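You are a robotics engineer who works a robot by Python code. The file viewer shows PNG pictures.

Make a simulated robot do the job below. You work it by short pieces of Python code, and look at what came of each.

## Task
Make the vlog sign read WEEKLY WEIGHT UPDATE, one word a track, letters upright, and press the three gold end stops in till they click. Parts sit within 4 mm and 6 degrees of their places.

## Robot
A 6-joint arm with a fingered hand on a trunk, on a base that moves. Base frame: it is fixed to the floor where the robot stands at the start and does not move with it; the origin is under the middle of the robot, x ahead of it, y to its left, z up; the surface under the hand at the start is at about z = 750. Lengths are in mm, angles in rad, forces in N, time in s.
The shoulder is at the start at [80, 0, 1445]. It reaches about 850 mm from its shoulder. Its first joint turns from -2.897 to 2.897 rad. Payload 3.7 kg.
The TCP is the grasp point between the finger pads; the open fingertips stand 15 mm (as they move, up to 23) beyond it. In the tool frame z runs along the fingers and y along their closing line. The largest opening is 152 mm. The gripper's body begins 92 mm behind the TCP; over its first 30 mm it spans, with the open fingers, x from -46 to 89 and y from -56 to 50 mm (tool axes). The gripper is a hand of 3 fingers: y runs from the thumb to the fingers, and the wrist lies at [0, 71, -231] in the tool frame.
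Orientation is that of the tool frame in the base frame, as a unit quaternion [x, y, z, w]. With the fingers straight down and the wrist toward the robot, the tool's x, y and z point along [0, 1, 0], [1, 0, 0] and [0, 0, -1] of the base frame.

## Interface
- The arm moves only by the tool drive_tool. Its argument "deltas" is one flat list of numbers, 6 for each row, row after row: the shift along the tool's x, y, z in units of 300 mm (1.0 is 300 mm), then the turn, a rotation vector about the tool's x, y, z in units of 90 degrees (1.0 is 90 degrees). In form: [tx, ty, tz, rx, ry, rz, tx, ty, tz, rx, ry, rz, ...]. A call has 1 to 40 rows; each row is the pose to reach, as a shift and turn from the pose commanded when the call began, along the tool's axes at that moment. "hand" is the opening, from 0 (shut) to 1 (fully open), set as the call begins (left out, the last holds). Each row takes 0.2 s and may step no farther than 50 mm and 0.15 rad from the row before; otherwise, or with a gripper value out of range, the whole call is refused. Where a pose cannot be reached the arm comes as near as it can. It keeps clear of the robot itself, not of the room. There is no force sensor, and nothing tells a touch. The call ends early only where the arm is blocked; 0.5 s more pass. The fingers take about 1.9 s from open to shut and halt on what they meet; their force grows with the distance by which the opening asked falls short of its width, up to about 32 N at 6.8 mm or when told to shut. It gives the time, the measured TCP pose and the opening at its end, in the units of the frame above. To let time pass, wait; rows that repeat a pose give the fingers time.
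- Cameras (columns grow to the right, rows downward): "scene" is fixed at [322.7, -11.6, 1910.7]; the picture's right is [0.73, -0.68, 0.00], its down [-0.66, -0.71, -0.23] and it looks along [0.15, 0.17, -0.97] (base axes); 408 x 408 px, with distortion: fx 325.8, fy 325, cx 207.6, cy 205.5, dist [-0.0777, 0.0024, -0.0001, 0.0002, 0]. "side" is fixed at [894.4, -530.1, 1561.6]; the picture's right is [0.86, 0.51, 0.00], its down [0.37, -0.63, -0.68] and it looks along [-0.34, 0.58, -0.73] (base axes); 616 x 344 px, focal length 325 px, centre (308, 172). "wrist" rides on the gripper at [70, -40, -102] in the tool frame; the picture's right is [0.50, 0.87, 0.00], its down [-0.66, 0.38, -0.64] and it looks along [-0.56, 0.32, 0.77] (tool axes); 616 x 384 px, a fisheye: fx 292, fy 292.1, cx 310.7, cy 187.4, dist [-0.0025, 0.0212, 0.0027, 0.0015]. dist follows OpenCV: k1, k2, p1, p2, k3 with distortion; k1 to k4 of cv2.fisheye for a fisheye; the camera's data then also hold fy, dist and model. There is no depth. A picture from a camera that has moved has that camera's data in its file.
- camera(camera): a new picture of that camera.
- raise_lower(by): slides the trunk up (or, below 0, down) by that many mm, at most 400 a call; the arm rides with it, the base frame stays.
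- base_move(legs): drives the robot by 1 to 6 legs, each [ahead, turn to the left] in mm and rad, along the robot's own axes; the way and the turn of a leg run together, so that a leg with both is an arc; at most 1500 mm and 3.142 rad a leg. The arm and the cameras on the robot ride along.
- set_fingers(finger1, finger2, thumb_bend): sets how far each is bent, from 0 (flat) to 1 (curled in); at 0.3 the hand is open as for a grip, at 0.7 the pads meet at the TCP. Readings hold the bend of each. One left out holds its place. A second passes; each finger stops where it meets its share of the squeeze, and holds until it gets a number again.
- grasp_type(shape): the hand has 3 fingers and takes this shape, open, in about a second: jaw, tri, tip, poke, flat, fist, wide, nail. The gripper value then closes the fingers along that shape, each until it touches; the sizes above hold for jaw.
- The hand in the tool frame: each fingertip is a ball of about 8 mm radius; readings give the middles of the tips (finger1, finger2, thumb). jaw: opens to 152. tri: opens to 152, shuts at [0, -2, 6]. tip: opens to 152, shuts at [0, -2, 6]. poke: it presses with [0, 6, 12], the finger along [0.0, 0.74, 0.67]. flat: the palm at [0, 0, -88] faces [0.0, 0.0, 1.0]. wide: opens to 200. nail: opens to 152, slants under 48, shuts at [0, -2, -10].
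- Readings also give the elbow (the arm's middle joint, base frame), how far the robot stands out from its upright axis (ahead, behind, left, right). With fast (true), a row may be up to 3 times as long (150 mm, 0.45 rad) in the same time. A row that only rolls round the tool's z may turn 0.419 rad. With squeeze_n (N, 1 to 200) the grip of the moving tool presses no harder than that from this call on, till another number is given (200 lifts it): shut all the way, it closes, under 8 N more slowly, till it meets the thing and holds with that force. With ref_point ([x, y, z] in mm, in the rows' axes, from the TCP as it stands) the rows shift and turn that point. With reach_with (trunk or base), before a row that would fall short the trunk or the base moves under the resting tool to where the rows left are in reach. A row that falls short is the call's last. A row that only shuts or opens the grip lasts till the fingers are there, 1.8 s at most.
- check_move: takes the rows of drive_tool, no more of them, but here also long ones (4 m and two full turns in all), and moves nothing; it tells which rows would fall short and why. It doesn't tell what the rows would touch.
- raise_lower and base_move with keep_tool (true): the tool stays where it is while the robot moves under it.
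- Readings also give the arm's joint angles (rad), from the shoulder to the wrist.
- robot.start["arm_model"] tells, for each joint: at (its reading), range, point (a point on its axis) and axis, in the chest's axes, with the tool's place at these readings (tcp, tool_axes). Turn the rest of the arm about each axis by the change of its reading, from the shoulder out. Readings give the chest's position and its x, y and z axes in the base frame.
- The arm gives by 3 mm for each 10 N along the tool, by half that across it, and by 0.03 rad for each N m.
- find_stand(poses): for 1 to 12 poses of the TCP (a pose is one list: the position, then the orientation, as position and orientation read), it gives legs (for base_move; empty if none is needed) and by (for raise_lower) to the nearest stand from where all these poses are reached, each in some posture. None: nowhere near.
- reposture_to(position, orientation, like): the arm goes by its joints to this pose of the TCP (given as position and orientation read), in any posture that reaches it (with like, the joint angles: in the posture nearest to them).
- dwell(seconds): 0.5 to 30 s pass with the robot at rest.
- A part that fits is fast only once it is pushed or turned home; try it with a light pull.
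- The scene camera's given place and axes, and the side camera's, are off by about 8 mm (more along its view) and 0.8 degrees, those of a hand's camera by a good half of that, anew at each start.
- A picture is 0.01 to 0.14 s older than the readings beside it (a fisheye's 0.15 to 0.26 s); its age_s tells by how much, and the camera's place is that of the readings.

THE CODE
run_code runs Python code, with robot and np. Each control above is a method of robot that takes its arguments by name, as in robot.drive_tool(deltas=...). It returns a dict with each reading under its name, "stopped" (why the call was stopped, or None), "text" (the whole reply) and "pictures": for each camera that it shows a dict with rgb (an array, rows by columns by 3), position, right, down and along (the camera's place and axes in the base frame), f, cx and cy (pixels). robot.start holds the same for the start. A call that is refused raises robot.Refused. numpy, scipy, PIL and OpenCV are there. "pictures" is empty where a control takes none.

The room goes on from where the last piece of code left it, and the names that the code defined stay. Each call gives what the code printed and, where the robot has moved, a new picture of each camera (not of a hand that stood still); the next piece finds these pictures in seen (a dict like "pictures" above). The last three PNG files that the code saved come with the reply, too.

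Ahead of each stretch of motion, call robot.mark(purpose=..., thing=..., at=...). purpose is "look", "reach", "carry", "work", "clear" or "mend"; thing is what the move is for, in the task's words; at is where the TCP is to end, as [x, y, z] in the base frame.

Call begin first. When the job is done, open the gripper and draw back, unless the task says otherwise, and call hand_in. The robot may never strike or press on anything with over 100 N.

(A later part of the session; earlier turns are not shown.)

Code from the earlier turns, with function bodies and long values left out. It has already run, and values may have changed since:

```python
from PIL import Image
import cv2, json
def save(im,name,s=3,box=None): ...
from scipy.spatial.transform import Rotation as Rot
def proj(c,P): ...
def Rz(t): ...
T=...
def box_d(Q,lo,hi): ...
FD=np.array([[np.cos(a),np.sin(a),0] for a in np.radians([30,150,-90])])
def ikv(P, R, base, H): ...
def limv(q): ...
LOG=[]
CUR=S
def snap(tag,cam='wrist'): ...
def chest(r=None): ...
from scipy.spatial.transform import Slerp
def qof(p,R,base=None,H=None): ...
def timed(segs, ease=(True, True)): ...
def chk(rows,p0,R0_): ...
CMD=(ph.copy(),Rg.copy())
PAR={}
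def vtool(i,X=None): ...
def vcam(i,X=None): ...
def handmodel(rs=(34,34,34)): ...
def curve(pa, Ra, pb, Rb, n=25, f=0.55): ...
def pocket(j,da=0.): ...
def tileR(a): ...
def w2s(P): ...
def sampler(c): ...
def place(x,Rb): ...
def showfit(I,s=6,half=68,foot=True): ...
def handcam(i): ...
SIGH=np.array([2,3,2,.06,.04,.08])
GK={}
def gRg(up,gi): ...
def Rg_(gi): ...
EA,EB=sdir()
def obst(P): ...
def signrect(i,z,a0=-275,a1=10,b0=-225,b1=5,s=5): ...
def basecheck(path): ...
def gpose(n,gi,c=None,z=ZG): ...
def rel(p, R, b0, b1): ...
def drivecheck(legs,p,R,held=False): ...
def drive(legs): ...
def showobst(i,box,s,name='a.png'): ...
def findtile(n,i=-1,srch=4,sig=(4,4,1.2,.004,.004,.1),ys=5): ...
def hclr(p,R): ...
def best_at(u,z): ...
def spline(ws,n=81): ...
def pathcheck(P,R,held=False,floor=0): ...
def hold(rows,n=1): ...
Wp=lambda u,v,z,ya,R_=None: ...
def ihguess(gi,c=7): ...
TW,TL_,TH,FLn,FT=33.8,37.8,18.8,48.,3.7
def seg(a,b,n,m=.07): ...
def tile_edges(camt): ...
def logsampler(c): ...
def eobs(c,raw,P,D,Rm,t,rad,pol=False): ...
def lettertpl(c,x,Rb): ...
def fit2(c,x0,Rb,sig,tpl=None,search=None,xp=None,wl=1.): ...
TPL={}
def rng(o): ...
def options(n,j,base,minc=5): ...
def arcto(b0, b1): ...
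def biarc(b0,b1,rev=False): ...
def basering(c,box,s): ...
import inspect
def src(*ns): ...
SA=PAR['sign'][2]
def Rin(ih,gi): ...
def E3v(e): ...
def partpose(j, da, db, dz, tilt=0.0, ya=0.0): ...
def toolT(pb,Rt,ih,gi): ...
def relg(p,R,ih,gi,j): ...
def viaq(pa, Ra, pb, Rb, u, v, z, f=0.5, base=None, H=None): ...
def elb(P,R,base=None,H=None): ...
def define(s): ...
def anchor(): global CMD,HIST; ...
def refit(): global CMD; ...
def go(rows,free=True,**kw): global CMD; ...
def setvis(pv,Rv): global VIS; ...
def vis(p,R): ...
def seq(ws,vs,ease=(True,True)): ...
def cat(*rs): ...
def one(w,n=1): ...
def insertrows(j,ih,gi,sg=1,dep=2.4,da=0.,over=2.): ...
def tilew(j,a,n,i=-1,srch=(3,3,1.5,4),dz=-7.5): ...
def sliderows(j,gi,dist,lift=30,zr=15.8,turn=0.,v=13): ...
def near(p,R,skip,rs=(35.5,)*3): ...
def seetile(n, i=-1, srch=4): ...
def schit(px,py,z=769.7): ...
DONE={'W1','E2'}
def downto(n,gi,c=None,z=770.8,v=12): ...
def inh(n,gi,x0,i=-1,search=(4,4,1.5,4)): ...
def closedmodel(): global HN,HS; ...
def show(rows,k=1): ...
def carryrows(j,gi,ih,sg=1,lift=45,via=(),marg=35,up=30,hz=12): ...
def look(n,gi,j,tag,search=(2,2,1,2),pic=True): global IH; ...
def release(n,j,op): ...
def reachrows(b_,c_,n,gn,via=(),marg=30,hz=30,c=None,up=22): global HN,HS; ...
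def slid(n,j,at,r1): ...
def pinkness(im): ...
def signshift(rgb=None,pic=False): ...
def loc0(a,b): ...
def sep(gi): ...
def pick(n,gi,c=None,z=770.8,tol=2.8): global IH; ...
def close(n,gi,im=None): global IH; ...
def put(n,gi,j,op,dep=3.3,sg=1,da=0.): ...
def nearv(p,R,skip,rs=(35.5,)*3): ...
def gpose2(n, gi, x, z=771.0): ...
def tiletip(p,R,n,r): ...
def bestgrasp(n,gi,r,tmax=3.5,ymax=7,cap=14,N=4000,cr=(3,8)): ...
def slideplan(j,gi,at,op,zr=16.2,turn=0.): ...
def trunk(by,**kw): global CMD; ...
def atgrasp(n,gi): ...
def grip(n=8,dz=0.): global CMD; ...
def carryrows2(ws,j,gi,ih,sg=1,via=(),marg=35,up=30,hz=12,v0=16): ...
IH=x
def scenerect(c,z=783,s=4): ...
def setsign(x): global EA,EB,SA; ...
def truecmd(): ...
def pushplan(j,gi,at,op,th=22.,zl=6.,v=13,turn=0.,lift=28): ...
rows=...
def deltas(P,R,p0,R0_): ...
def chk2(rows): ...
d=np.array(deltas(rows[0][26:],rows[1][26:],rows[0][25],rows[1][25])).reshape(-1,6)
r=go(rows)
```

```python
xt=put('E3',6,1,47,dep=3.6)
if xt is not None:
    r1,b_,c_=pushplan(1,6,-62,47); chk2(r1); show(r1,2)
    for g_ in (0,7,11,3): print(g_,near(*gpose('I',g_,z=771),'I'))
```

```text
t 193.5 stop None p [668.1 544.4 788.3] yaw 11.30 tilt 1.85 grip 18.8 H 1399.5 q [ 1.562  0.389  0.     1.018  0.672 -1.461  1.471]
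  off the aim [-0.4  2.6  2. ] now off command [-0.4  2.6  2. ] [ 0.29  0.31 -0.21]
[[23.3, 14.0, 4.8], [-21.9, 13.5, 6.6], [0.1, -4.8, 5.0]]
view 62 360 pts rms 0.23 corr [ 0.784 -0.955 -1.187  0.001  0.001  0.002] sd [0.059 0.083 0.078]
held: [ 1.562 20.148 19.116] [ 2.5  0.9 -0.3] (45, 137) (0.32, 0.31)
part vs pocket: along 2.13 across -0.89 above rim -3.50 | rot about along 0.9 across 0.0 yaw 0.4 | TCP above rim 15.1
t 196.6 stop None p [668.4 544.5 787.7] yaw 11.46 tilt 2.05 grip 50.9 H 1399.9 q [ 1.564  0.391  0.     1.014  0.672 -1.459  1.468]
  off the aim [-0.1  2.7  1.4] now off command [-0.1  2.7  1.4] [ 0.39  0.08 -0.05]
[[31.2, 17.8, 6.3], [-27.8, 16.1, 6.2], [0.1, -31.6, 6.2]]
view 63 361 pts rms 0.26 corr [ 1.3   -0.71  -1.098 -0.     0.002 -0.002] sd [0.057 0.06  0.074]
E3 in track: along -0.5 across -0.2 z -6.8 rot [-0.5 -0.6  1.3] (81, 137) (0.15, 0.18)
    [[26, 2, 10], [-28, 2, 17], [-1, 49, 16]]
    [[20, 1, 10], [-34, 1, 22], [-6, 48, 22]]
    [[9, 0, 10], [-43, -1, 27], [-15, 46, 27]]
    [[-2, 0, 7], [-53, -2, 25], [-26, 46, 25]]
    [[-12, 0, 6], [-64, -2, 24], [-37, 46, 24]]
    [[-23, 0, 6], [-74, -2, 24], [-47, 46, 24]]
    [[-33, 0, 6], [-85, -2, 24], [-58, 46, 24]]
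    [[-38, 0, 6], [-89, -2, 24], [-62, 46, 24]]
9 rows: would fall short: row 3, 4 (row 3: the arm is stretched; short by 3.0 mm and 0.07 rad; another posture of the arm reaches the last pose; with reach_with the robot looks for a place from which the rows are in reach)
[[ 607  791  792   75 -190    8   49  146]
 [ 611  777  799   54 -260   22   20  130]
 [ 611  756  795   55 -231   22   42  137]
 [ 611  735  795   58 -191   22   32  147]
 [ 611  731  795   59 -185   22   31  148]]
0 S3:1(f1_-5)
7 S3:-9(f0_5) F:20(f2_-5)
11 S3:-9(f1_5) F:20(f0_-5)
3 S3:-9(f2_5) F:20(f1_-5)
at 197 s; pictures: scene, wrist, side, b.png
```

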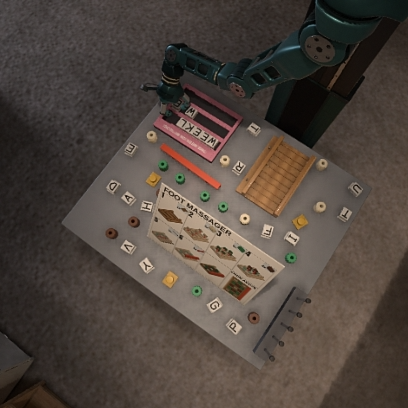

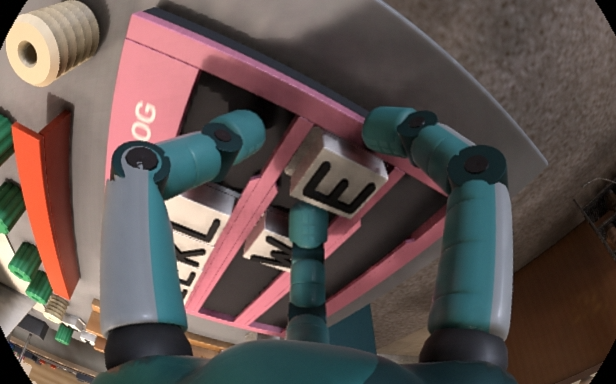

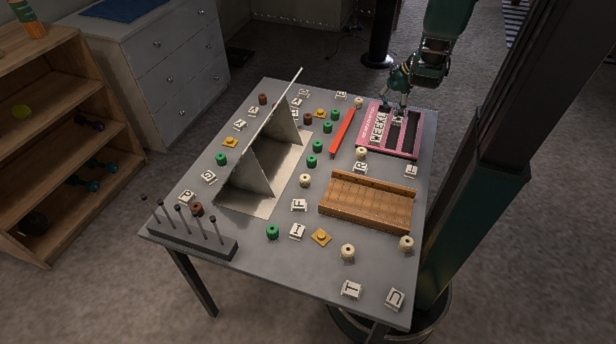

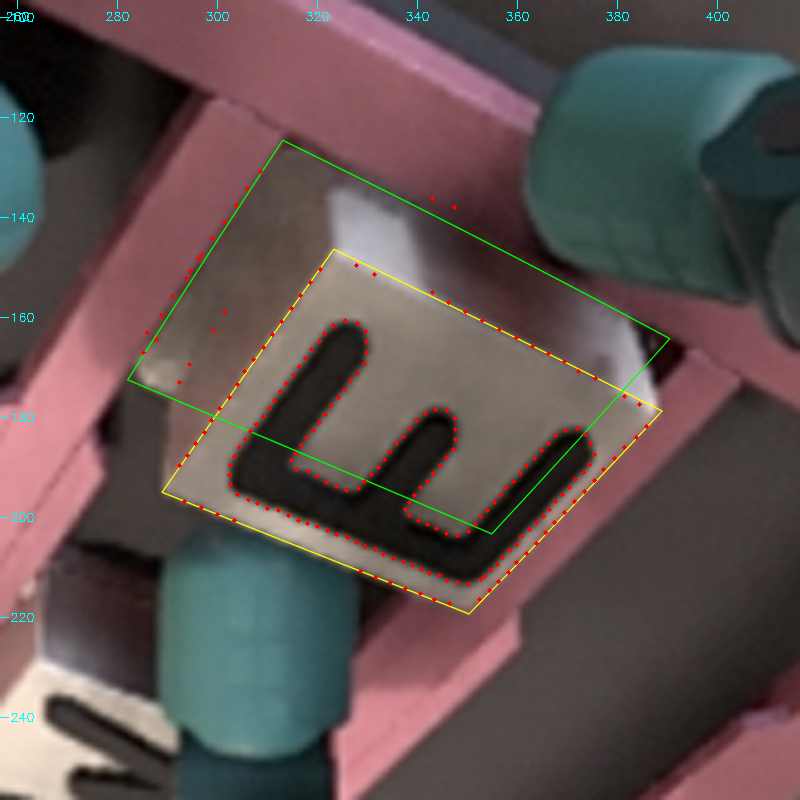

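```python
s_=inspect.getsource(pushplan).replace("lift=28):","lift=28,az=None,pr=True):").replace("ax=np.cross([0,0,1.],Rl@FD[f]);","ax=np.cross([0,0,1.],Rl@FD[f] if az is None else S@[np.cos(np.radians(az)),np.sin(np.radians(az)),0]);").replace("for w in ws[:-1]:","for w in (ws[:-1] if pr else []):"); define(s_)
def things(B,skip):
    D=obst(B); s=w2s(B); D['sign']=box_d(np.c_[s,B[:,2]],(-PAR['sdim'][0],-PAR['sdim'][1],750),(0,0,772))
    for n,t in T.items():
        if n==skip or n in DONE: continue
        Q=(B-[t[0],t[1],751])@tileR(np.radians(t[2]))
        if n[0]=='S': D[n]=np.minimum(box_d(Q,(-19.5,-24,0),(19.5,24,6.2)),np.hypot(np.maximum(np.hypot(Q[:,0],Q[:,1])-12.2,0),np.maximum(Q[:,2]-20.3,0)))
        elif n in 'RFV': D[n]=np.hypot(np.maximum(np.hypot(Q[:,0],Q[:,1])-26,0),np.maximum(Q[:,2]-19,0))
        else: D[n]=np.minimum(box_d(Q,(-17,-24,0),(17,24,3.8)),box_d(Q,(-17,-19,0),(17,19,19.3)))
    return D
def near(p,R,skip,rs=(35.5,)*3):
    Hs,Hn=handmodel(rs); D=things(Hs[:,:3]@R.T+p,skip)
    return ' '.join('%s:%.0f(%s)'%(k,(v-Hs[:,3]).min(),Hn[(v-Hs[:,3]).argmin()]) for k,v in D.items() if (v-Hs[:,3]).min()<20)
def nearv(p,R,skip,rs=(35.5,)*3):
    Hs,Hn=handmodel(rs); return min((v-Hs[:,3]).min() for v in things(Hs[:,:3]@R.T+p,skip).values())
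for g_ in (0,7,11,3): print(g_,near(*gpose('I',g_,z=771),'I',(33.5 if GK[g_][1]%2 else 35.5,)*3))
r1,b_,c_=pushplan(1,6,-62,47,az=-90,zl=6.5); chk2(r1); show(r1,2)
T['I2']=T['I']+[0,0,180]; options('I2',1,chest(),3); T.pop('I2')
```

```text
0 S3:6(f1_5)
7 S3:-1(f0_5)
11 S3:-1(f1_5)
3 S3:-1(f2_5)
    [[27, 2, 10], [-27, 2, 11], [0, 49, 14]]
    [[23, 2, 10], [-31, 2, 11], [-4, 48, 19]]
    [[17, 1, 10], [-37, 1, 10], [-10, 47, 23]]
    [[9, 0, 10], [-46, 0, 10], [-18, 44, 27]]
    [[-2, 0, 7], [-56, 0, 7], [-29, 44, 25]]
    [[-12, 0, 6], [-67, 0, 6], [-40, 44, 24]]
    [[-23, 0, 6], [-77, 0, 6], [-50, 44, 24]]
    [[-33, 0, 6], [-88, 0, 6], [-61, 44, 24]]
    [[-38, 0, 6], [-92, 0, 6], [-65, 44, 24]]
10 rows: every row is in reach
[[ 607  792  789   72 -160    4   51  141]
 [ 610  782  792   53 -160   16   43  125]
 [ 612  763  791   45 -149   22   37  118]
 [ 612  742  790   49 -124   22   34  121]
 [ 613  727  790   52 -107   22   31  123]]
I2 -> 1
     g0 k3 c3 pick 1440-1460 -0.6 place 1320-1440 -1.2
     g1 k2 c21 pick 1380-1474 -1.0 place 1220-1474 -1.5
     g2 k1 c26 pick 1280-1474 -1.4 place 1160-1474 -2.0
     g3 k0 c7 pick 1200-1474 -1.9 place 1474-1474 -2.9
     g4 k3 c3 pick 1220-1474 -2.6 place 1140-1474 2.3
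     g5 k2 c21 pick 1220-1474 2.7 place 1180-1474 1.7
     g6 k1 c26 pick 1220-1474 1.9 place 1280-1460 1.3
     g7 k0 c7 pick 1280-1474 1.4 place 1380-1400 1.0
at 197 s; pictures: scene, wrist, side
```

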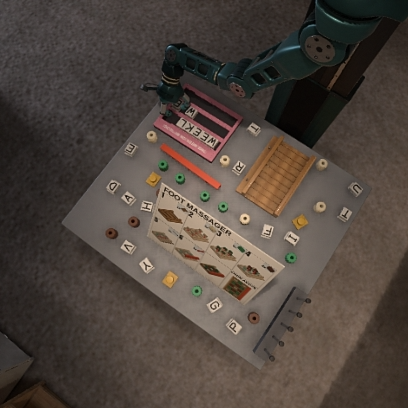

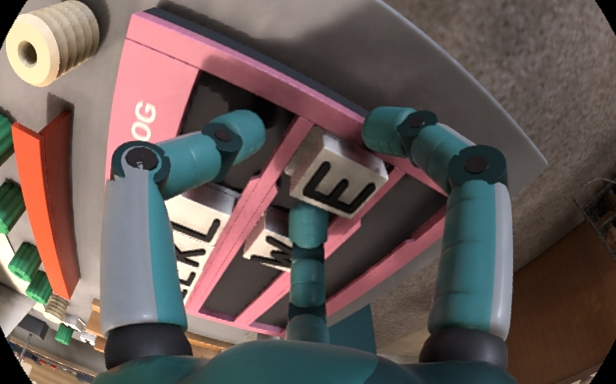

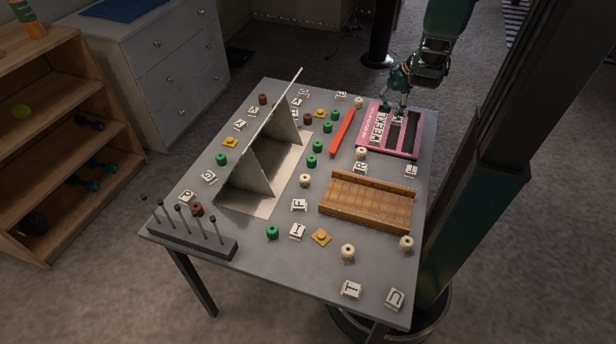

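```python
def facerect(n,i,s=10):
    x,a,I=findtile(n,i); x2,I2=fit2(vcam(i),np.r_[x[:3],0,0,0],tileR(np.radians(a)),np.array([4,4,1.2,.004,.004,.05])); Rm,t=place(x2,tileR(np.radians(a)))
    A,B=np.meshgrid(np.arange(-22,22,1/s)+.5/s,np.arange(26,-26,-1/s)-.5/s); c=vcam(i); q=proj(c,np.stack([A,B,0*A+TH+.4],-1)@Rm.T+t).astype(np.float32)
    im=cv2.remap(c['rgb'],q[...,0],q[...,1],cv2.INTER_CUBIC); L=im.mean(2); m=(L<.55*np.median(L[(abs(A)<15)&(abs(B)<17)]))&(abs(A)<15.5)&(abs(B)<18)
    print('   letter box',A[m].min().round(1),A[m].max().round(1),B[m].min().round(1),B[m].max().round(1),'centroid',A[m].mean().round(2),B[m].mean().round(2))
    cv2.rectangle(im,(5*s,7*s),(39*s,45*s),(0,255,255),1); return im
ix=[i for i,c in enumerate(LOG) if c['tag'] in('E3hov','E3down','E3grip')][:3]; print(ix)
Image.fromarray(np.hstack([facerect('I',i) for i in ix]+[facerect('E3',ix[0])])).save('a.png')
```

```text
[58, 59, 60]
I at [ 622.795 -121.123  752.747] up 99.8 moved [-1.405 -1.823] [22 22 22 22] rms 0.30
   letter box -6.3 8.0 -15.5 15.0 centroid 0.79 -0.14
I at [ 624.203 -119.923  750.959] up 100.3 moved [ 0.003 -0.623] [22 22 22 22] rms 0.13
   letter box -6.3 8.9 -15.3 15.8 centroid 1.22 0.33
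I at [ 624.388 -119.668  751.052] up 100.3 moved [ 0.188 -0.368] [22 22 22 22] rms 0.13
   letter box -6.3 9.0 -15.4 15.8 centroid 1.24 0.33
E3 at [ 591.731 -219.522  750.536] up 188.0 moved [ 0.17  -0.256] [19 22 20 22] rms 0.24
   letter box -12.2 10.9 -16.2 15.4 centroid -3.41 -0.61
at 197 s; pictures: a.png
```

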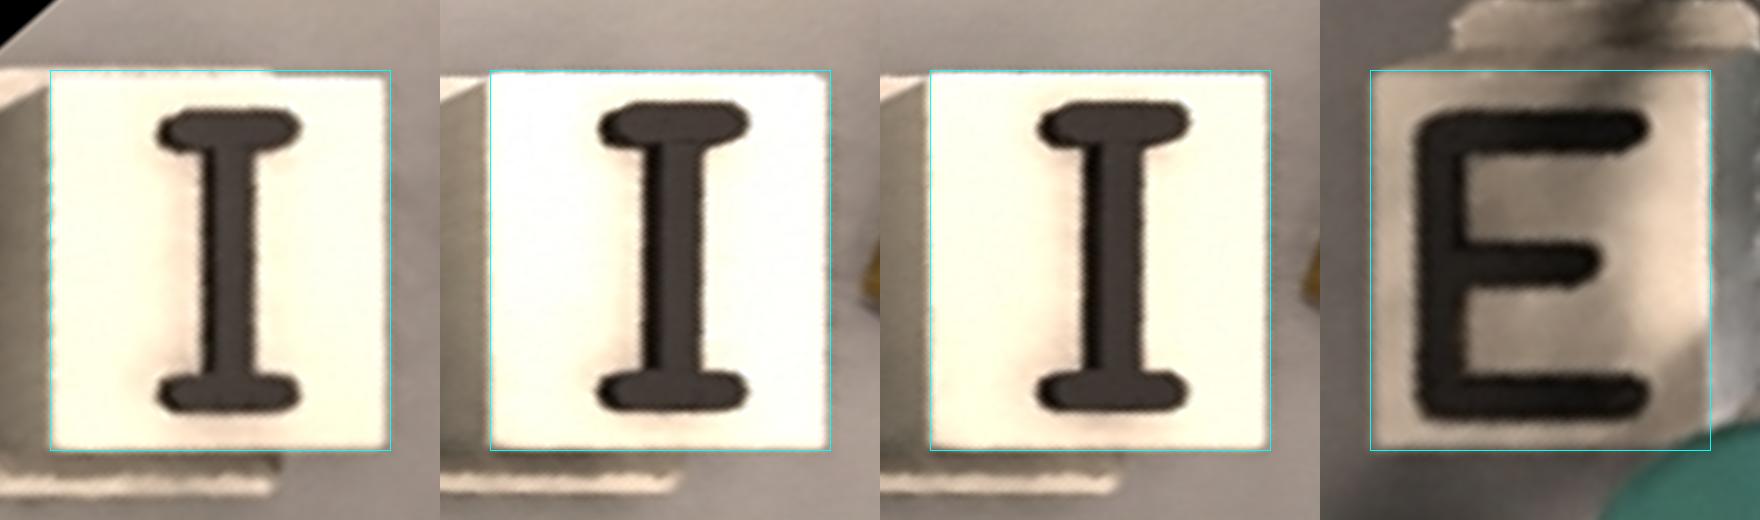

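```python
T['I']=np.array([624.2,-119.8,280.3])
r2,pg=reachrows(b_,c_,'I',6,via=[(450,385,860)],hz=42,up=25); show(r2,3)
if chk2(cat(r1,r2)) and slid('E3',1,-60,r1):
    robot.mark(purpose='reach',thing='letter I',at=[float(x) for x in pg])
    r=go(r2,hand=50.5/152); c=snap('Ihov'); x,I=seetile('I'); Image.fromarray(showfit(I,5,60)).save('b.png')
    print(near(*gpose('I',6,z=770.8),'I',(33.3,)*3),r['fingertips']); signshift()
```

```text
transit: clearance [15. 34. 40. 41. 36. 31. 33. 32. 31. 34. 41.] min 15 max tilt 22 z [818. 839. 840. 839. 838. 838.] q6 1.34>2.19 lim 0.13
at grasp: S3:5(f1_5)
[[ 613  728  804   53 -103   22   28  128]
 [ 576  664  837   77  -42   13   15  145]
 [ 520  548  840   66   35    4   17  155]
 [ 474  427  839   20   39    3   33  176]
 [ 449  300  838   25   -4    3   54  201]
 [ 438  173  837   85    3    1   67  218]
 [ 438  146  813   99   14    0   76  214]]
30 rows: every row is in reach
t 198.8 stop None p [687.6 479.5 791.3] yaw 11.33 tilt 21.75 grip 49.2 H 1400.0 q [ 1.827  0.234  0.     1.098  1.021 -1.693  1.234]
  off the aim [0.  1.4 1.2] now off command [0.  1.4 1.2] [ 0.06 -0.06 -0.06]
[[27.0, 16.1, 6.7], [-26.5, 16.0, 4.8], [0.1, -31.6, 6.2]]
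view 64 427 pts rms 0.23 corr [ 0.552  3.986  0.491  0.001  0.001 -0.006] sd [0.039 0.051 0.054]
E3 in track: along -57.3 across 0.7 z -6.4 rot [ 1.5 -1.6 -0.4] (83, 103) (0.21, 0.24)
t 203.1 stop None p [ 627.5 -123.8  813.4] yaw 100.21 tilt 0.23 grip 51.2 H 1400.0 q [-0.632 -0.044  0.     1.695  0.579 -1.248  2.136]
  off the aim [2.2 1.9 0.4] now off command [2.1 1.8 0.4] [ 0.02 -0.21 -0.09]
I at [ 624.453 -121.004  752.927] up 279.7 moved [ 0.253 -1.204] [22 22 19 22] rms 0.32
   all edges [ 624.829 -120.723  752.212] up 279.8 (103, 0) (0.22, 0)
S3:5(f1_5) [[28.2, 16.2, 6.1], [-29.1, 17.5, 5.6], [1.1, -32.5, 6.3]]
sign shift since start: along -4.3 across 2.6 turn 0.79 deg
at 203 s; pictures: scene, wrist, side, c.png, b.png
```

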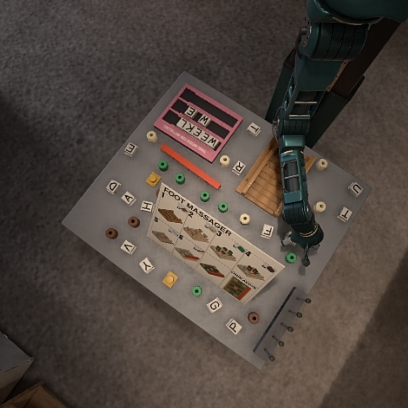

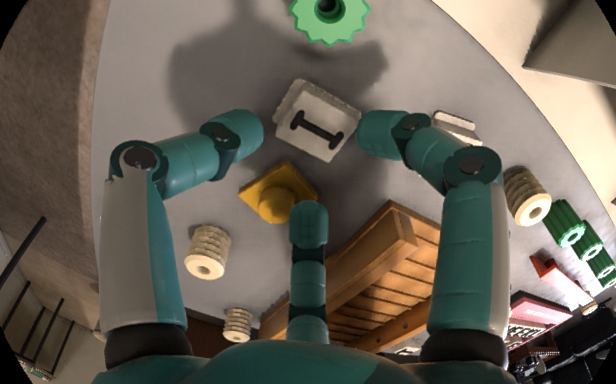

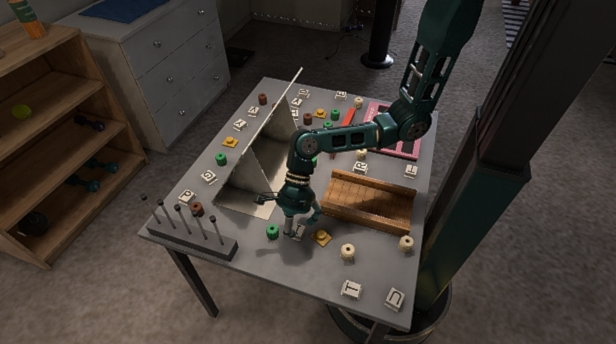

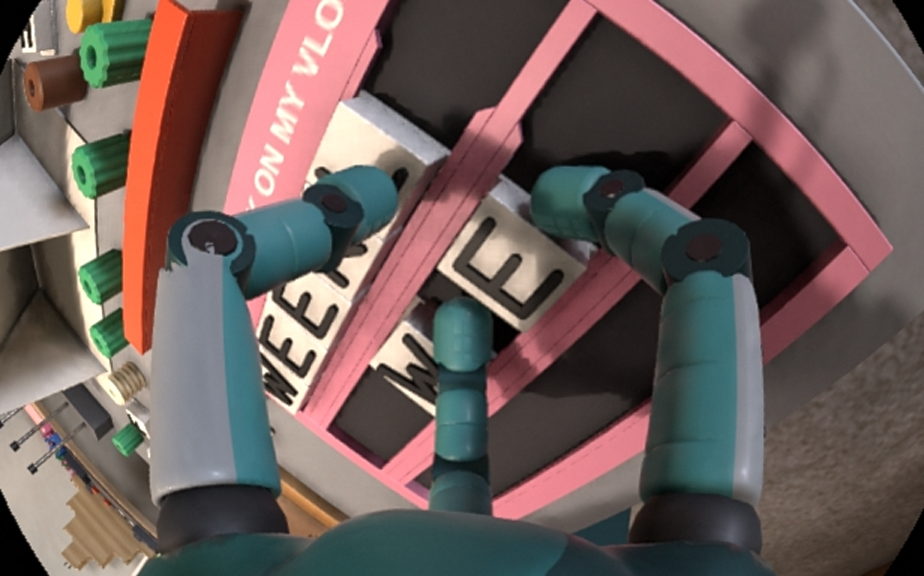

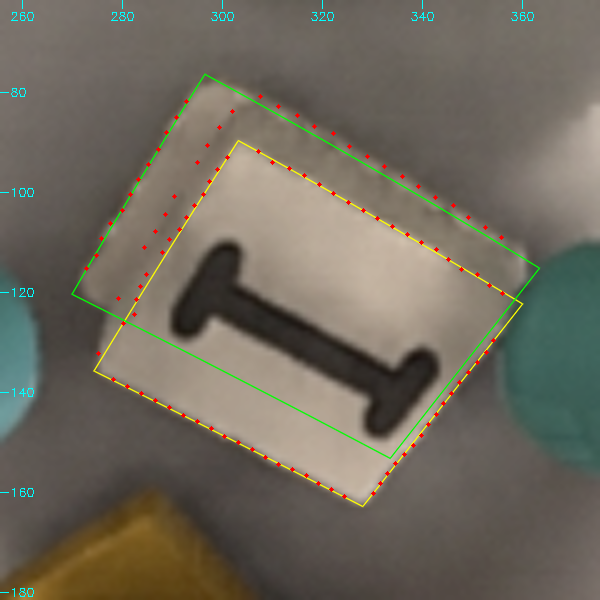

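```python
setsign(signshift())
def pushplan(j,gi,at,op,th=18.5,zb=9.6,v=13,turn=0.,lift=28,az=None,pr=True,a_t=0.):
    p0,R0=truecmd(); S=tileR(PAR['sign'][2]); tips=FD*(op/2+8)+[0,0,6]; Q=(p0+tips@R0.T-pocket(j))@S; f=Q[:,0].argmax(); a0,b0,z0=Q[f]
    Rl=Rz(np.radians(turn))@gRg(np.degrees(PAR['sign'][2]),gi); ax=np.cross([0,0,1.],Rl@FD[f] if az is None else S@[np.cos(np.radians(az)),np.sin(np.radians(az)),0]); R1=Rot.from_rotvec(ax*np.radians(th)).as_matrix()@Rl
    sl=Slerp([0,1],Rot.from_matrix([R0,R1])); ae=at+24.5; a1=a_t+27.
    def W(a,w):
        R=sl(w).as_matrix(); z=zb+(z0-zb)*(1-w)**2+.8*np.sin(np.pi*w); return vis(pocket(j)+S@[a,b0*(1-w),z]-R@tips[f],R)
    nr=max(1,int(np.ceil(Rot.from_matrix(R0.T@R1).magnitude()/.14))); A=[(a0+(a1-a0)*k/nr,k/nr) for k in range(1,nr+1)]
    m=int(np.ceil((a1-6-ae-4)/v)); A+=[(x,1) for x in np.linspace(a1-6,ae+4,m+1)]+[(ae,1),(ae,1)]
    ws=[W(*x) for x in A]; rows=(np.array([w[0] for w in ws]),np.array([w[1] for w in ws])); D,pv,pc=VIS
    for w in ((ws[:nr+1]+ws[-1:]) if pr else []):
        Qs=((pv+D.T@(w[0]-pc))+tips@(D.T@w[1]).T-pocket(j))@S; print('   ',Qs.round(0).astype(int).tolist())
    b_=ws[-1]; return rows,b_,(b_[0]+(VIS[0]@EA)*4+[0,0,lift],b_[1])
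if pick('I',6):
    rows=carryrows(1,6,IH,lift=50,via=[(450,385,860)]); chk2(rows); show(rows,3)
```

```text
sign shift since start: along -4.3 across 2.6 turn 0.81 deg
t 204.2 stop None p [ 623.  -128.6  769.4] yaw 100.21 tilt 0.26 grip 51.2 H 1400.0 q [-0.641 -0.01   0.     1.497  0.606 -1.107  2.044]
  off the aim [-0.6 -0.1 -1.3] now off command [-0.6 -0.1 -1.1] [ 0.22 -0.12  0.33]
in hand frame [-3.307  6.323 19.959] [ 0.3 -0.1  0.2] expected [-2.946  6.992 18.858] ideal [-0.   7.  19.5] (71, 0) (0.13, 0) 81
OFF [-3.307  0.323  0.459]
at 204 s; pictures: scene, wrist, side, b.png
```

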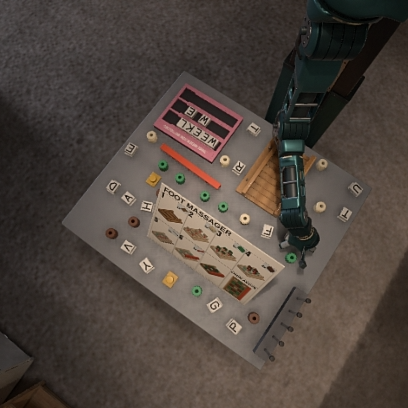

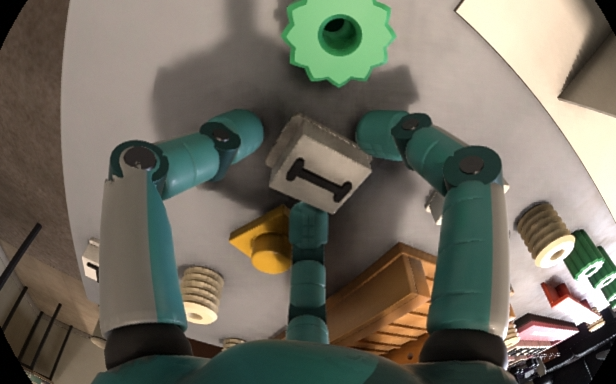

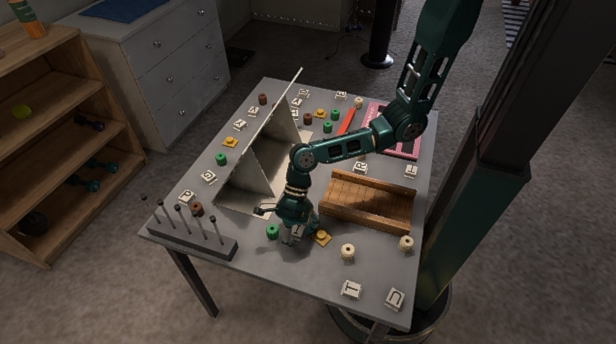

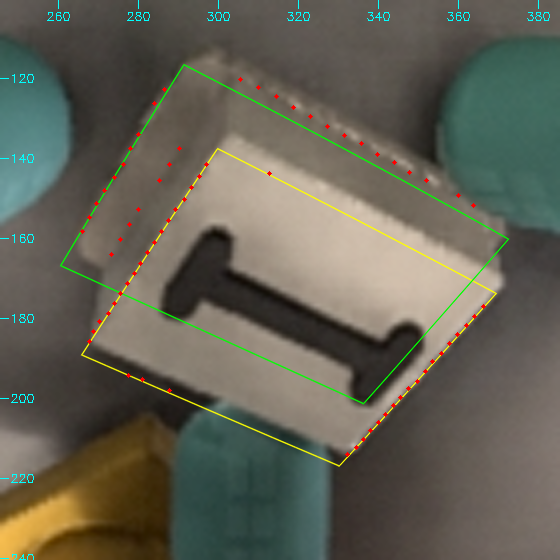

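```python
def fitdown(n,gi,x0,i=-1):
    best=None; c=handcam(i)
    for d in [(0,0),(1.5,0),(-1.5,0),(0,1.5),(0,-1.5),(1.5,1.5),(-1.5,1.5),(1.5,-1.5),(-1.5,-1.5)]:
        x,I=fit2(c,x0+[d[0],d[1],0,0,0,0],Rg_(gi),np.array([2,2,1,.008,.008,.03]),xp=x0)
        Rm,t=place(x,Rg_(gi)); P,D,W=tile_edges(Rm.T@(c['position']-t)); q,nq,ok,gm=eobs(c,sampler(c),P,D,Rm,t,1.25); e=np.abs(((proj(c,P@Rm.T+t)-q)*nq).sum(1)); s=(ok*np.exp(-e**2/.5)*np.sqrt(np.clip(gm,0,30))).sum()
        if best is None or s>best[0]: best=(s,x,I)
    x,I=best[1:]; TPL[n]=lettertpl(c,x,Rg_(gi)); print('in hand frame',x[:3],np.degrees(x[3:]).round(1),'expected',x0[:3],I['cnt'],I['rms'],len(TPL[n][0])); return x,I
def atgrasp(n,gi,new=True):
    if new: snap(n+'down')
    i=len(LOG)-1; pv,Rv=vtool(i); tt=T[n]; x0=np.r_[Rv.T@(np.r_[tt[:2],PAR['zt'][0]]-pv),Rot.from_matrix(Rv.T@tileR(np.radians(tt[2]))@Rg_(gi).T).as_rotvec()]
    return fitdown(n,gi,x0,i)
def downto(n,gi,c=None,z=770.8,v=12):
    pg,Rg=gpose(n,gi,c,z); t=vis(pg,Rg); t=((t[0]+pg)/2,t[1])
    r=go(hold(timed([(*curve(*CMD,*t),v)]))); return atgrasp(n,gi)
x,I=atgrasp('I',6,False); imI=showfit(I,4,70); Image.fromarray(imI).save('b.png')
```

```text
in hand frame [-1.151  6.372 20.057] [ 0.4 -0.1  0.2] expected [-2.946  6.992 18.858] (88, 0) (0.14, 0) 81
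at 204 s; pictures: b.png
```

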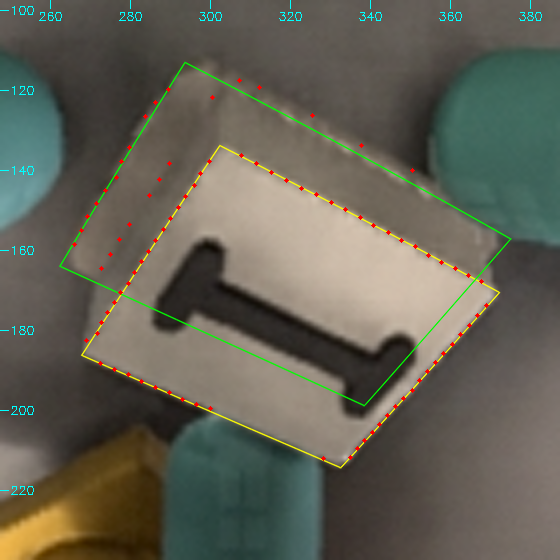

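```python
if close('I',6,imI):
    rows=carryrows(1,6,IH,lift=50,via=[(450,385,860)]); show(rows,3)
    if chk2(rows):
        robot.mark(purpose='carry',thing='letter I',at=[float(x) for x in pocket(1)+[0,0,15]])
        r=go(rows); print(r['fingertips']); look('I',6,1,'hov',search=(4,4,1.5,4))
```

```text
t 205.9 stop None p [ 623.  -128.4  769.6] yaw 100.21 tilt 0.32 grip 21.5 H 1400.0 q [-0.641 -0.012  0.     1.499  0.606 -1.107  2.044]
  off the aim [-0.6  0.1 -0.9] now off command [-0.6  0.1 -0.9] [ 0.21 -0.    0.33]
tips [[26.2, 14.4, 6.2], [-24.5, 15.2, 5.4], [-0.5, -10.9, 7.3]] [0.59, 0.59, 0.69]
  waiting [[22.9, 13.0, 5.9], [-22.9, 14.1, 6.2], [0.3, -4.1, 5.4]] sep 45.8
held: [ 0.697 20.384 18.978] [ 0.1  0.3 -1.2] (69, 79) (0.23, 0.15)
transit: clearance [17. 35. 39. 38. 36. 35. 35. 35. 44. 42. 30.] min 17 max tilt 7 z [821. 848. 849. 850. 848. 835.] q6 2.16>1.53 lim 0.24
[[ 436  143  784  101   16    0   87  208]
 [ 429  167  829   91    7    0   71  217]
 [ 418  296  849   49   -3    2   54  209]
 [ 434  429  849   42   19    2   39  191]
 [ 470  558  849   77    4    1   27  175]
 [ 529  678  848   92  -59    2   24  165]
 [ 597  780  838   73 -137    6   35  154]
 [ 605  790  805   68 -151    7   46  143]]
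23 rows: every row is in reach
t 211.6 stop None p [668.  537.9 807.2] yaw 10.80 tilt 6.79 grip 16.2 H 1400.0 q [ 1.644  0.36   0.     1.093  0.813 -1.55   1.433]
  off the aim [-0.5 -0.3  1.9] now off command [-0.3 -0.2  1.7] [ 0.16 -0.08  0.21]
[[22.0, 12.9, 5.7], [-21.2, 12.0, 4.5], [0.3, -2.0, 4.1]]
view 68 352 pts rms 0.23 corr [ 1.386 -1.693 -0.896  0.002  0.003  0.003] sd [0.077 0.061 0.104]
held: [ 4.535 22.777 17.002] [ 2.9  0.5 -4. ] (39, 58) (0.31, 0.18)
part vs pocket: along 3.14 across -2.01 above rim 13.78 | rot about along 9.7 across -0.7 yaw 3.2 | TCP above rim 33.4
at 212 s; pictures: scene, wrist, side, b.png
```

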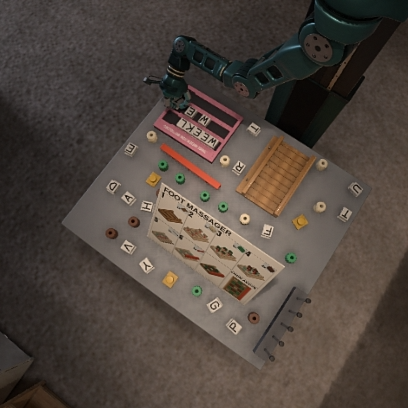

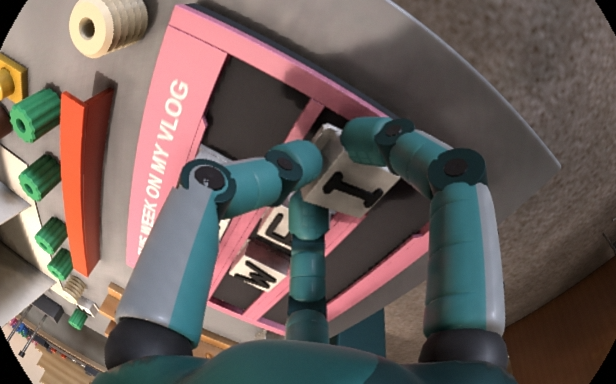

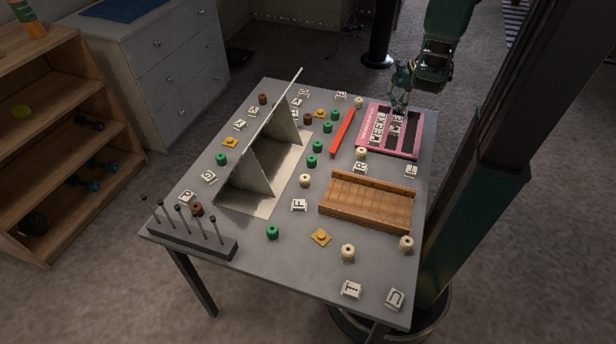

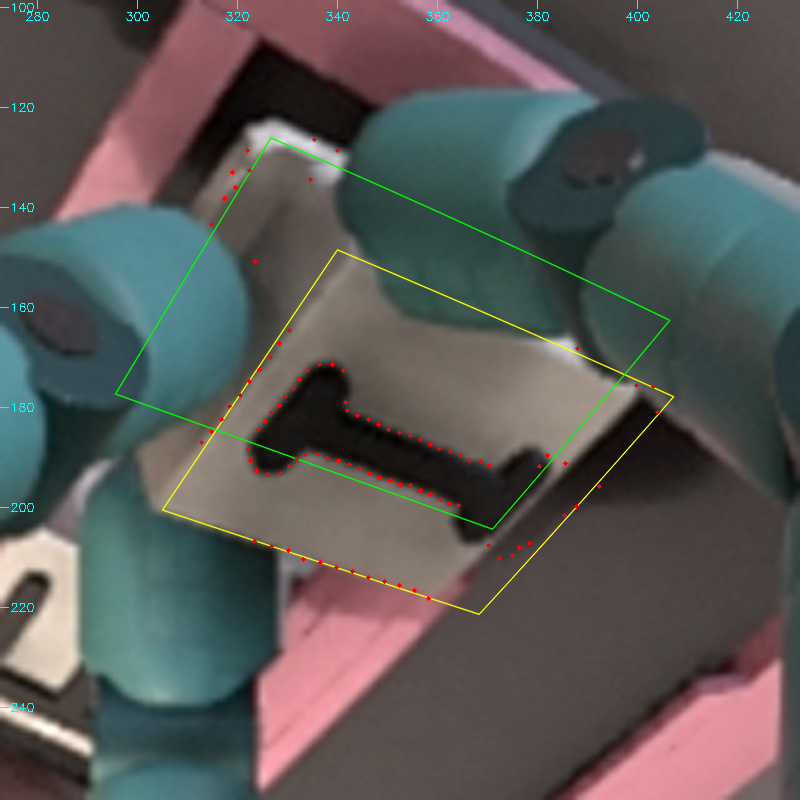

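```python
def score(c,x,Rb,tpl=None):
    Rm,t=place(x,Rb); P,D,W=tile_edges(Rm.T@(c['position']-t)); raw=sampler(c); q,nq,ok,gm=eobs(c,raw,P,D,Rm,t,1.25); e=np.abs(((proj(c,P@Rm.T+t)-q)*nq).sum(1)); s=(ok*np.exp(-e**2/.5)*np.sqrt(np.clip(gm,0,30))).sum()
    if tpl is not None:
        q,nq,ok,gm=eobs(c,raw,tpl[0],tpl[1],Rm,t,1.25,True); e=np.abs(((proj(c,tpl[0]@Rm.T+t)-q)*nq).sum(1)); s+=(ok*np.exp(-e**2/.5)*np.sqrt(np.clip(gm,0,30))).sum()
    return s
def inhwide(n,gi,x0,i=-1,angs=(-24,-16,-8,0,8,16,24)):
    c=handcam(i); m,k=GK[gi]; t=np.array(CUR['fingertips']); o=[j for j in range(3) if j!=m]; piv=t[o].mean(0); ax=np.cross(FD[m],[0,0,1.]); out=[]
    for a in angs:
        Rr=Rot.from_rotvec(ax*np.radians(a)); xs=np.r_[piv+Rr.apply(x0[:3]-piv),(Rr*Rot.from_rotvec(x0[3:])).as_rotvec()]
        x,I=fit2(c,xs,Rg_(gi),SIGH*2,TPL[n],search=(4,4,1.5,4)); s=score(c,x,Rg_(gi),TPL[n]); out.append((s,x,I)); print('  ',a,int(s),x[:3],np.degrees(x[3:]).round(1),I['cnt'],I['rms'])
    s,x,I=max(out,key=lambda a:a[0]); return x,I
x,I=inhwide('I',6,np.r_[.7,21,19,0,0,0]); Image.fromarray(showfit(I,5,80)).save('b.png'); relg(*vtool(len(LOG)-1),x,6,1)
save(seen['side']['rgb'],'a.png',8,(360,60,450,140))
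```

```text
-24 355 [-2.128 16.901 22.745] [20.4 -6.3  7.1] (37, 49) (0.29, 0.17)
   -16 584 [ 2.453 20.015 18.826] [10.4 -1.5  1.1] (62, 75) (0.24, 0.23)
   -8 584 [ 2.441 20.033 18.846] [10.4 -1.5  1. ] (62, 75) (0.24, 0.23)
   0 394 [10.036 18.853 10.465] [ 5.1  4.5 -2.3] (45, 64) (0.41, 0.26)
   8 390 [10.257 18.602 10.152] [ 5.3  4.6 -2.2] (46, 64) (0.42, 0.25)
   16 220 [ 2.138 25.567 16.144] [-3.9 -4.   1.6] (31, 35) (0.28, 0.4)
   24 167 [ 5.543 21.403 15.608] [-14.1  -1.7   1.7] (22, 30) (0.21, 0.35)
part vs pocket: along 1.09 across 0.96 above rim 12.28 | rot about along 17.2 across 1.6 yaw -1.8 | TCP above rim 33.4
at 212 s; pictures: b.png, a.png
```

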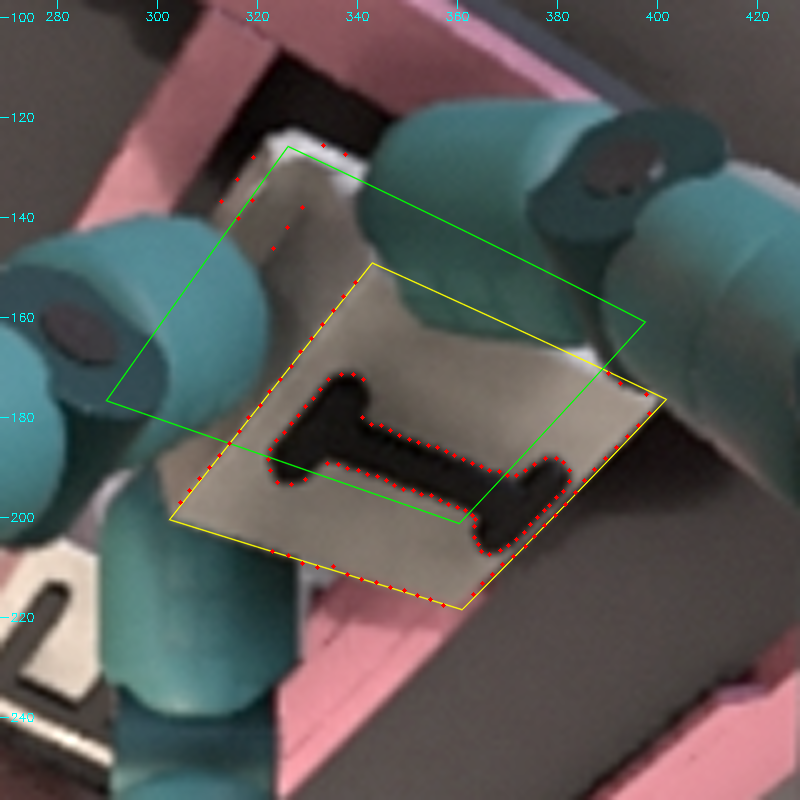

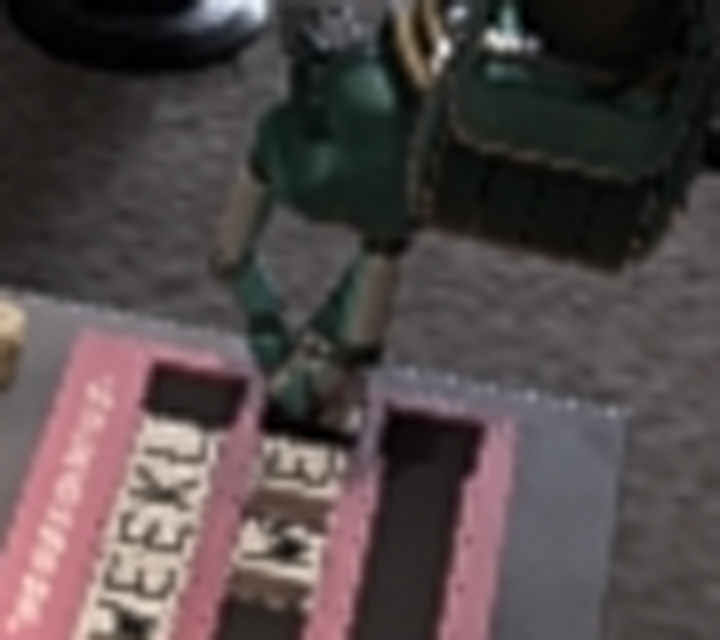

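```python
IH=x; rows=insertrows(1,IH,6,1,2.5)
if chk2(rows): xt=put('I',6,1,47,dep=2.5)
```

```text
12 rows: every row is in reach
t 214.5 stop None p [664.  536.  785.6] yaw 12.27 tilt 10.35 grip 16.5 H 1400.0 q [ 1.464  0.333  0.     1.126  0.524 -1.421  1.564]
  off the aim [-1.5  0.8  1.1] now off command [-1.5  0.8  1.1] [ 0.17  0.11 -0.13]
[[22.2, 11.8, 4.6], [-21.2, 12.0, 4.5], [0.3, -2.0, 4.1]]
view 69 303 pts rms 0.22 corr [ 1.743 -0.088 -0.76   0.003  0.001  0.005] sd [0.051 0.077 0.089]
held: [ 2.343 19.797 18.548] [10.7 -2.3 -0. ] (62, 73) (0.22, 0.18)
part vs pocket: along 1.61 across -0.08 above rim -1.49 | rot about along 0.5 across 0.8 yaw 0.8 | TCP above rim 13.2
t 216.7 stop None p [664.1 536.  785.5] yaw 12.27 tilt 10.35 grip 47.0 H 1400.0 q [ 1.464  0.333  0.     1.126  0.524 -1.419  1.564]
  off the aim [-1.4  0.8  1. ] now off command [-1.4  0.8  1. ] [ 0.17  0.11 -0.13]
[[28.0, 16.2, 6.1], [-27.9, 15.5, 6.4], [-0.2, -31.2, 5.7]]
view 70 366 pts rms 0.24 corr [ 1.604 -0.216 -0.776  0.002  0.001  0.004] sd [0.045 0.072 0.071]
I in track: along 1.4 across -0.2 z -6.0 rot [-0.8 -0.4  1.1] (74, 73) (0.19, 0.16)
at 217 s; pictures: scene, wrist, side, b.png
```

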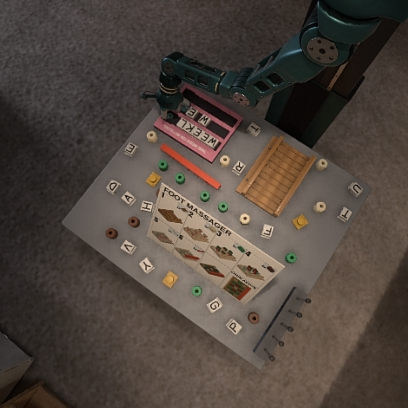

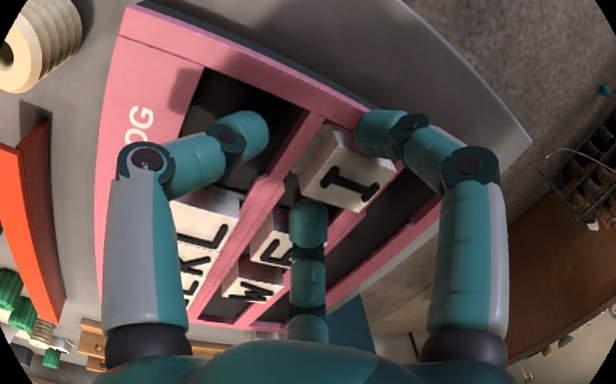

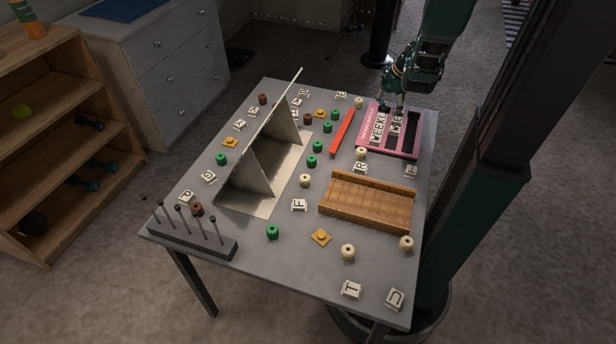

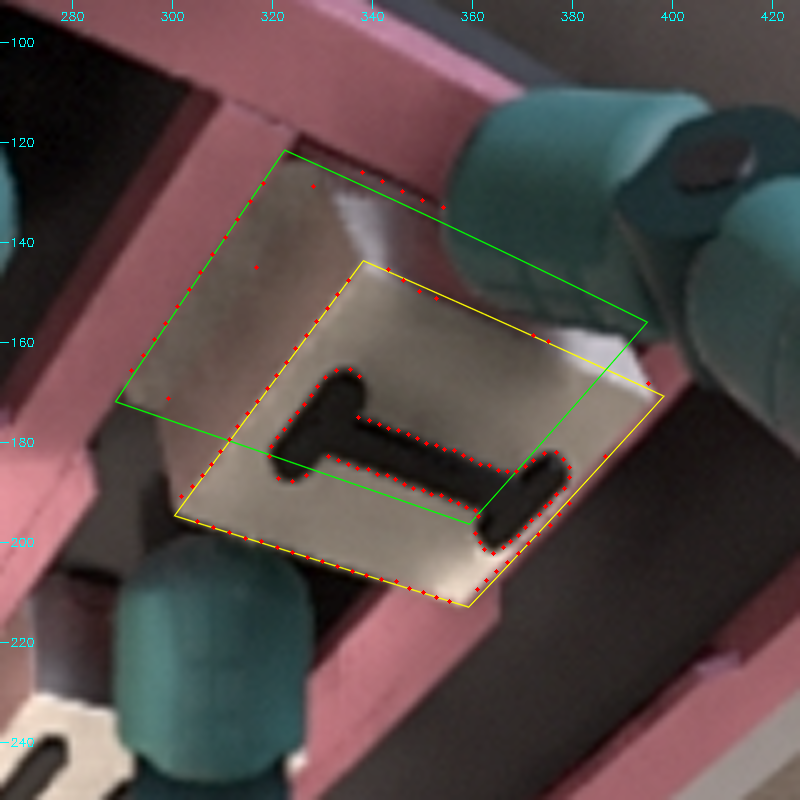

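```python
r1,b_,c_=pushplan(1,6,-62,47,a_t=1.4); chk2(r1); show(r1,2)
def placeq(j,gi,base,H,c=None,th=18.5,at=-62,pr=True):
    m,k=GK[gi]; ih=ihguess(gi,(20 if k%2 else 11) if c is None else c); ih[2]=18; o={}
    def qq(p,R):
        q,ok,sh,el,W,fa=ikv(p[None],R[None],base,np.array([H*1.])); e=(el[0]-np.r_[base[:2],0])@Rz(base[2]); mg=min(limv(q)[0],q[0,3]-.36) if ok[0] else -1
        if e[0]<0 and abs(e[1])<200: mg=-2
        return mg
    o['level']=qq(*toolT(*partpose(j,0,0,-3,0),ih,gi))
    for sg in (1,-1): o['tilt%+d'%sg]=min(qq(*toolT(*partpose(j,0,0,dz,7*sg),ih,gi)) for dz in(0,15))
    tips=FD*33+[0,0,6]; Rl=gRg(np.degrees(SA),gi); S=tileR(SA); f=((tips@Rl.T)@EA).argmax()
    for nm,d in (('back',Rl@FD[f]),('side',-Rl@FD[m] if k%2 else None),('flat',np.zeros(3))):
        if d is None: continue
        R=Rot.from_rotvec(np.cross([0,0,1.],d)*np.radians(th)).as_matrix()@Rl; o[nm]=min(qq(pocket(j)+S@[a,0,z]-R@tips[f],R) for a,z in((27,10),(at+24.5,10),(at+28,38)))
    if pr: print('g%d H%d'%(gi,H),{k:round(float(v),2) for k,v in o.items()})
    return o
b=chest()
for H in (1370,1385,1400,1415,1430): placeq(2,7,b,H)
pg,Rg=gpose('U',7,z=771); print([qof(pg+[0,0,dz],Rg).round(2) for dz in(0,40)])
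```

```text
[[27, 5, 11], [-28, 5, 13], [-1, 52, 8]]
    [[27, 3, 11], [-27, 3, 18], [0, 50, 14]]
    [[28, 2, 10], [-26, 1, 21], [1, 48, 19]]
    [[28, 0, 10], [-24, -1, 25], [3, 46, 25]]
    [[22, 0, 10], [-30, -1, 25], [-3, 46, 25]]
    [[-38, 0, 10], [-90, -1, 25], [-63, 46, 25]]
12 rows: would fall short: row 4, 5 (row 4: the arm is stretched; short by 2.0 mm and 0.052 rad; another posture of the arm reaches the last pose; with reach_with the robot looks for a place from which the rows are in reach)
[[ 603  788  788   88 -165    6   53  153]
 [ 608  791  794   69 -223   13   49  141]
 [ 610  787  797   56 -261   19   20  128]
 [ 611  765  797   59 -216   19   40  141]
 [ 611  742  797   61 -181   19   32  148]
 [ 611  727  797   62 -162   19   29  151]]
g7 H1370 {'level': 0.15, 'tilt+1': 0.07, 'tilt-1': 0.1, 'back': -1.0, 'flat': -0.12}
g7 H1385 {'level': 0.23, 'tilt+1': 0.14, 'tilt-1': 0.16, 'back': -1.0, 'flat': -0.07}
g7 H1400 {'level': 0.23, 'tilt+1': -0.04, 'tilt-1': 0.22, 'back': -1.0, 'flat': -0.02}
g7 H1415 {'level': -1.0, 'tilt+1': -1.0, 'tilt-1': 0.22, 'back': -1.0, 'flat': 0.03}
g7 H1430 {'level': -1.0, 'tilt+1': -1.0, 'tilt-1': -1.0, 'back': -1.0, 'flat': 0.07}
[array([-1.7 , -0.08,  0.  ,  1.57,  0.19, -0.82,  2.84]), array([-1.7 , -0.09,  0.  ,  1.74,  0.17, -0.97,  2.88])]
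at 217 s; pictures: scene, wrist, side
```

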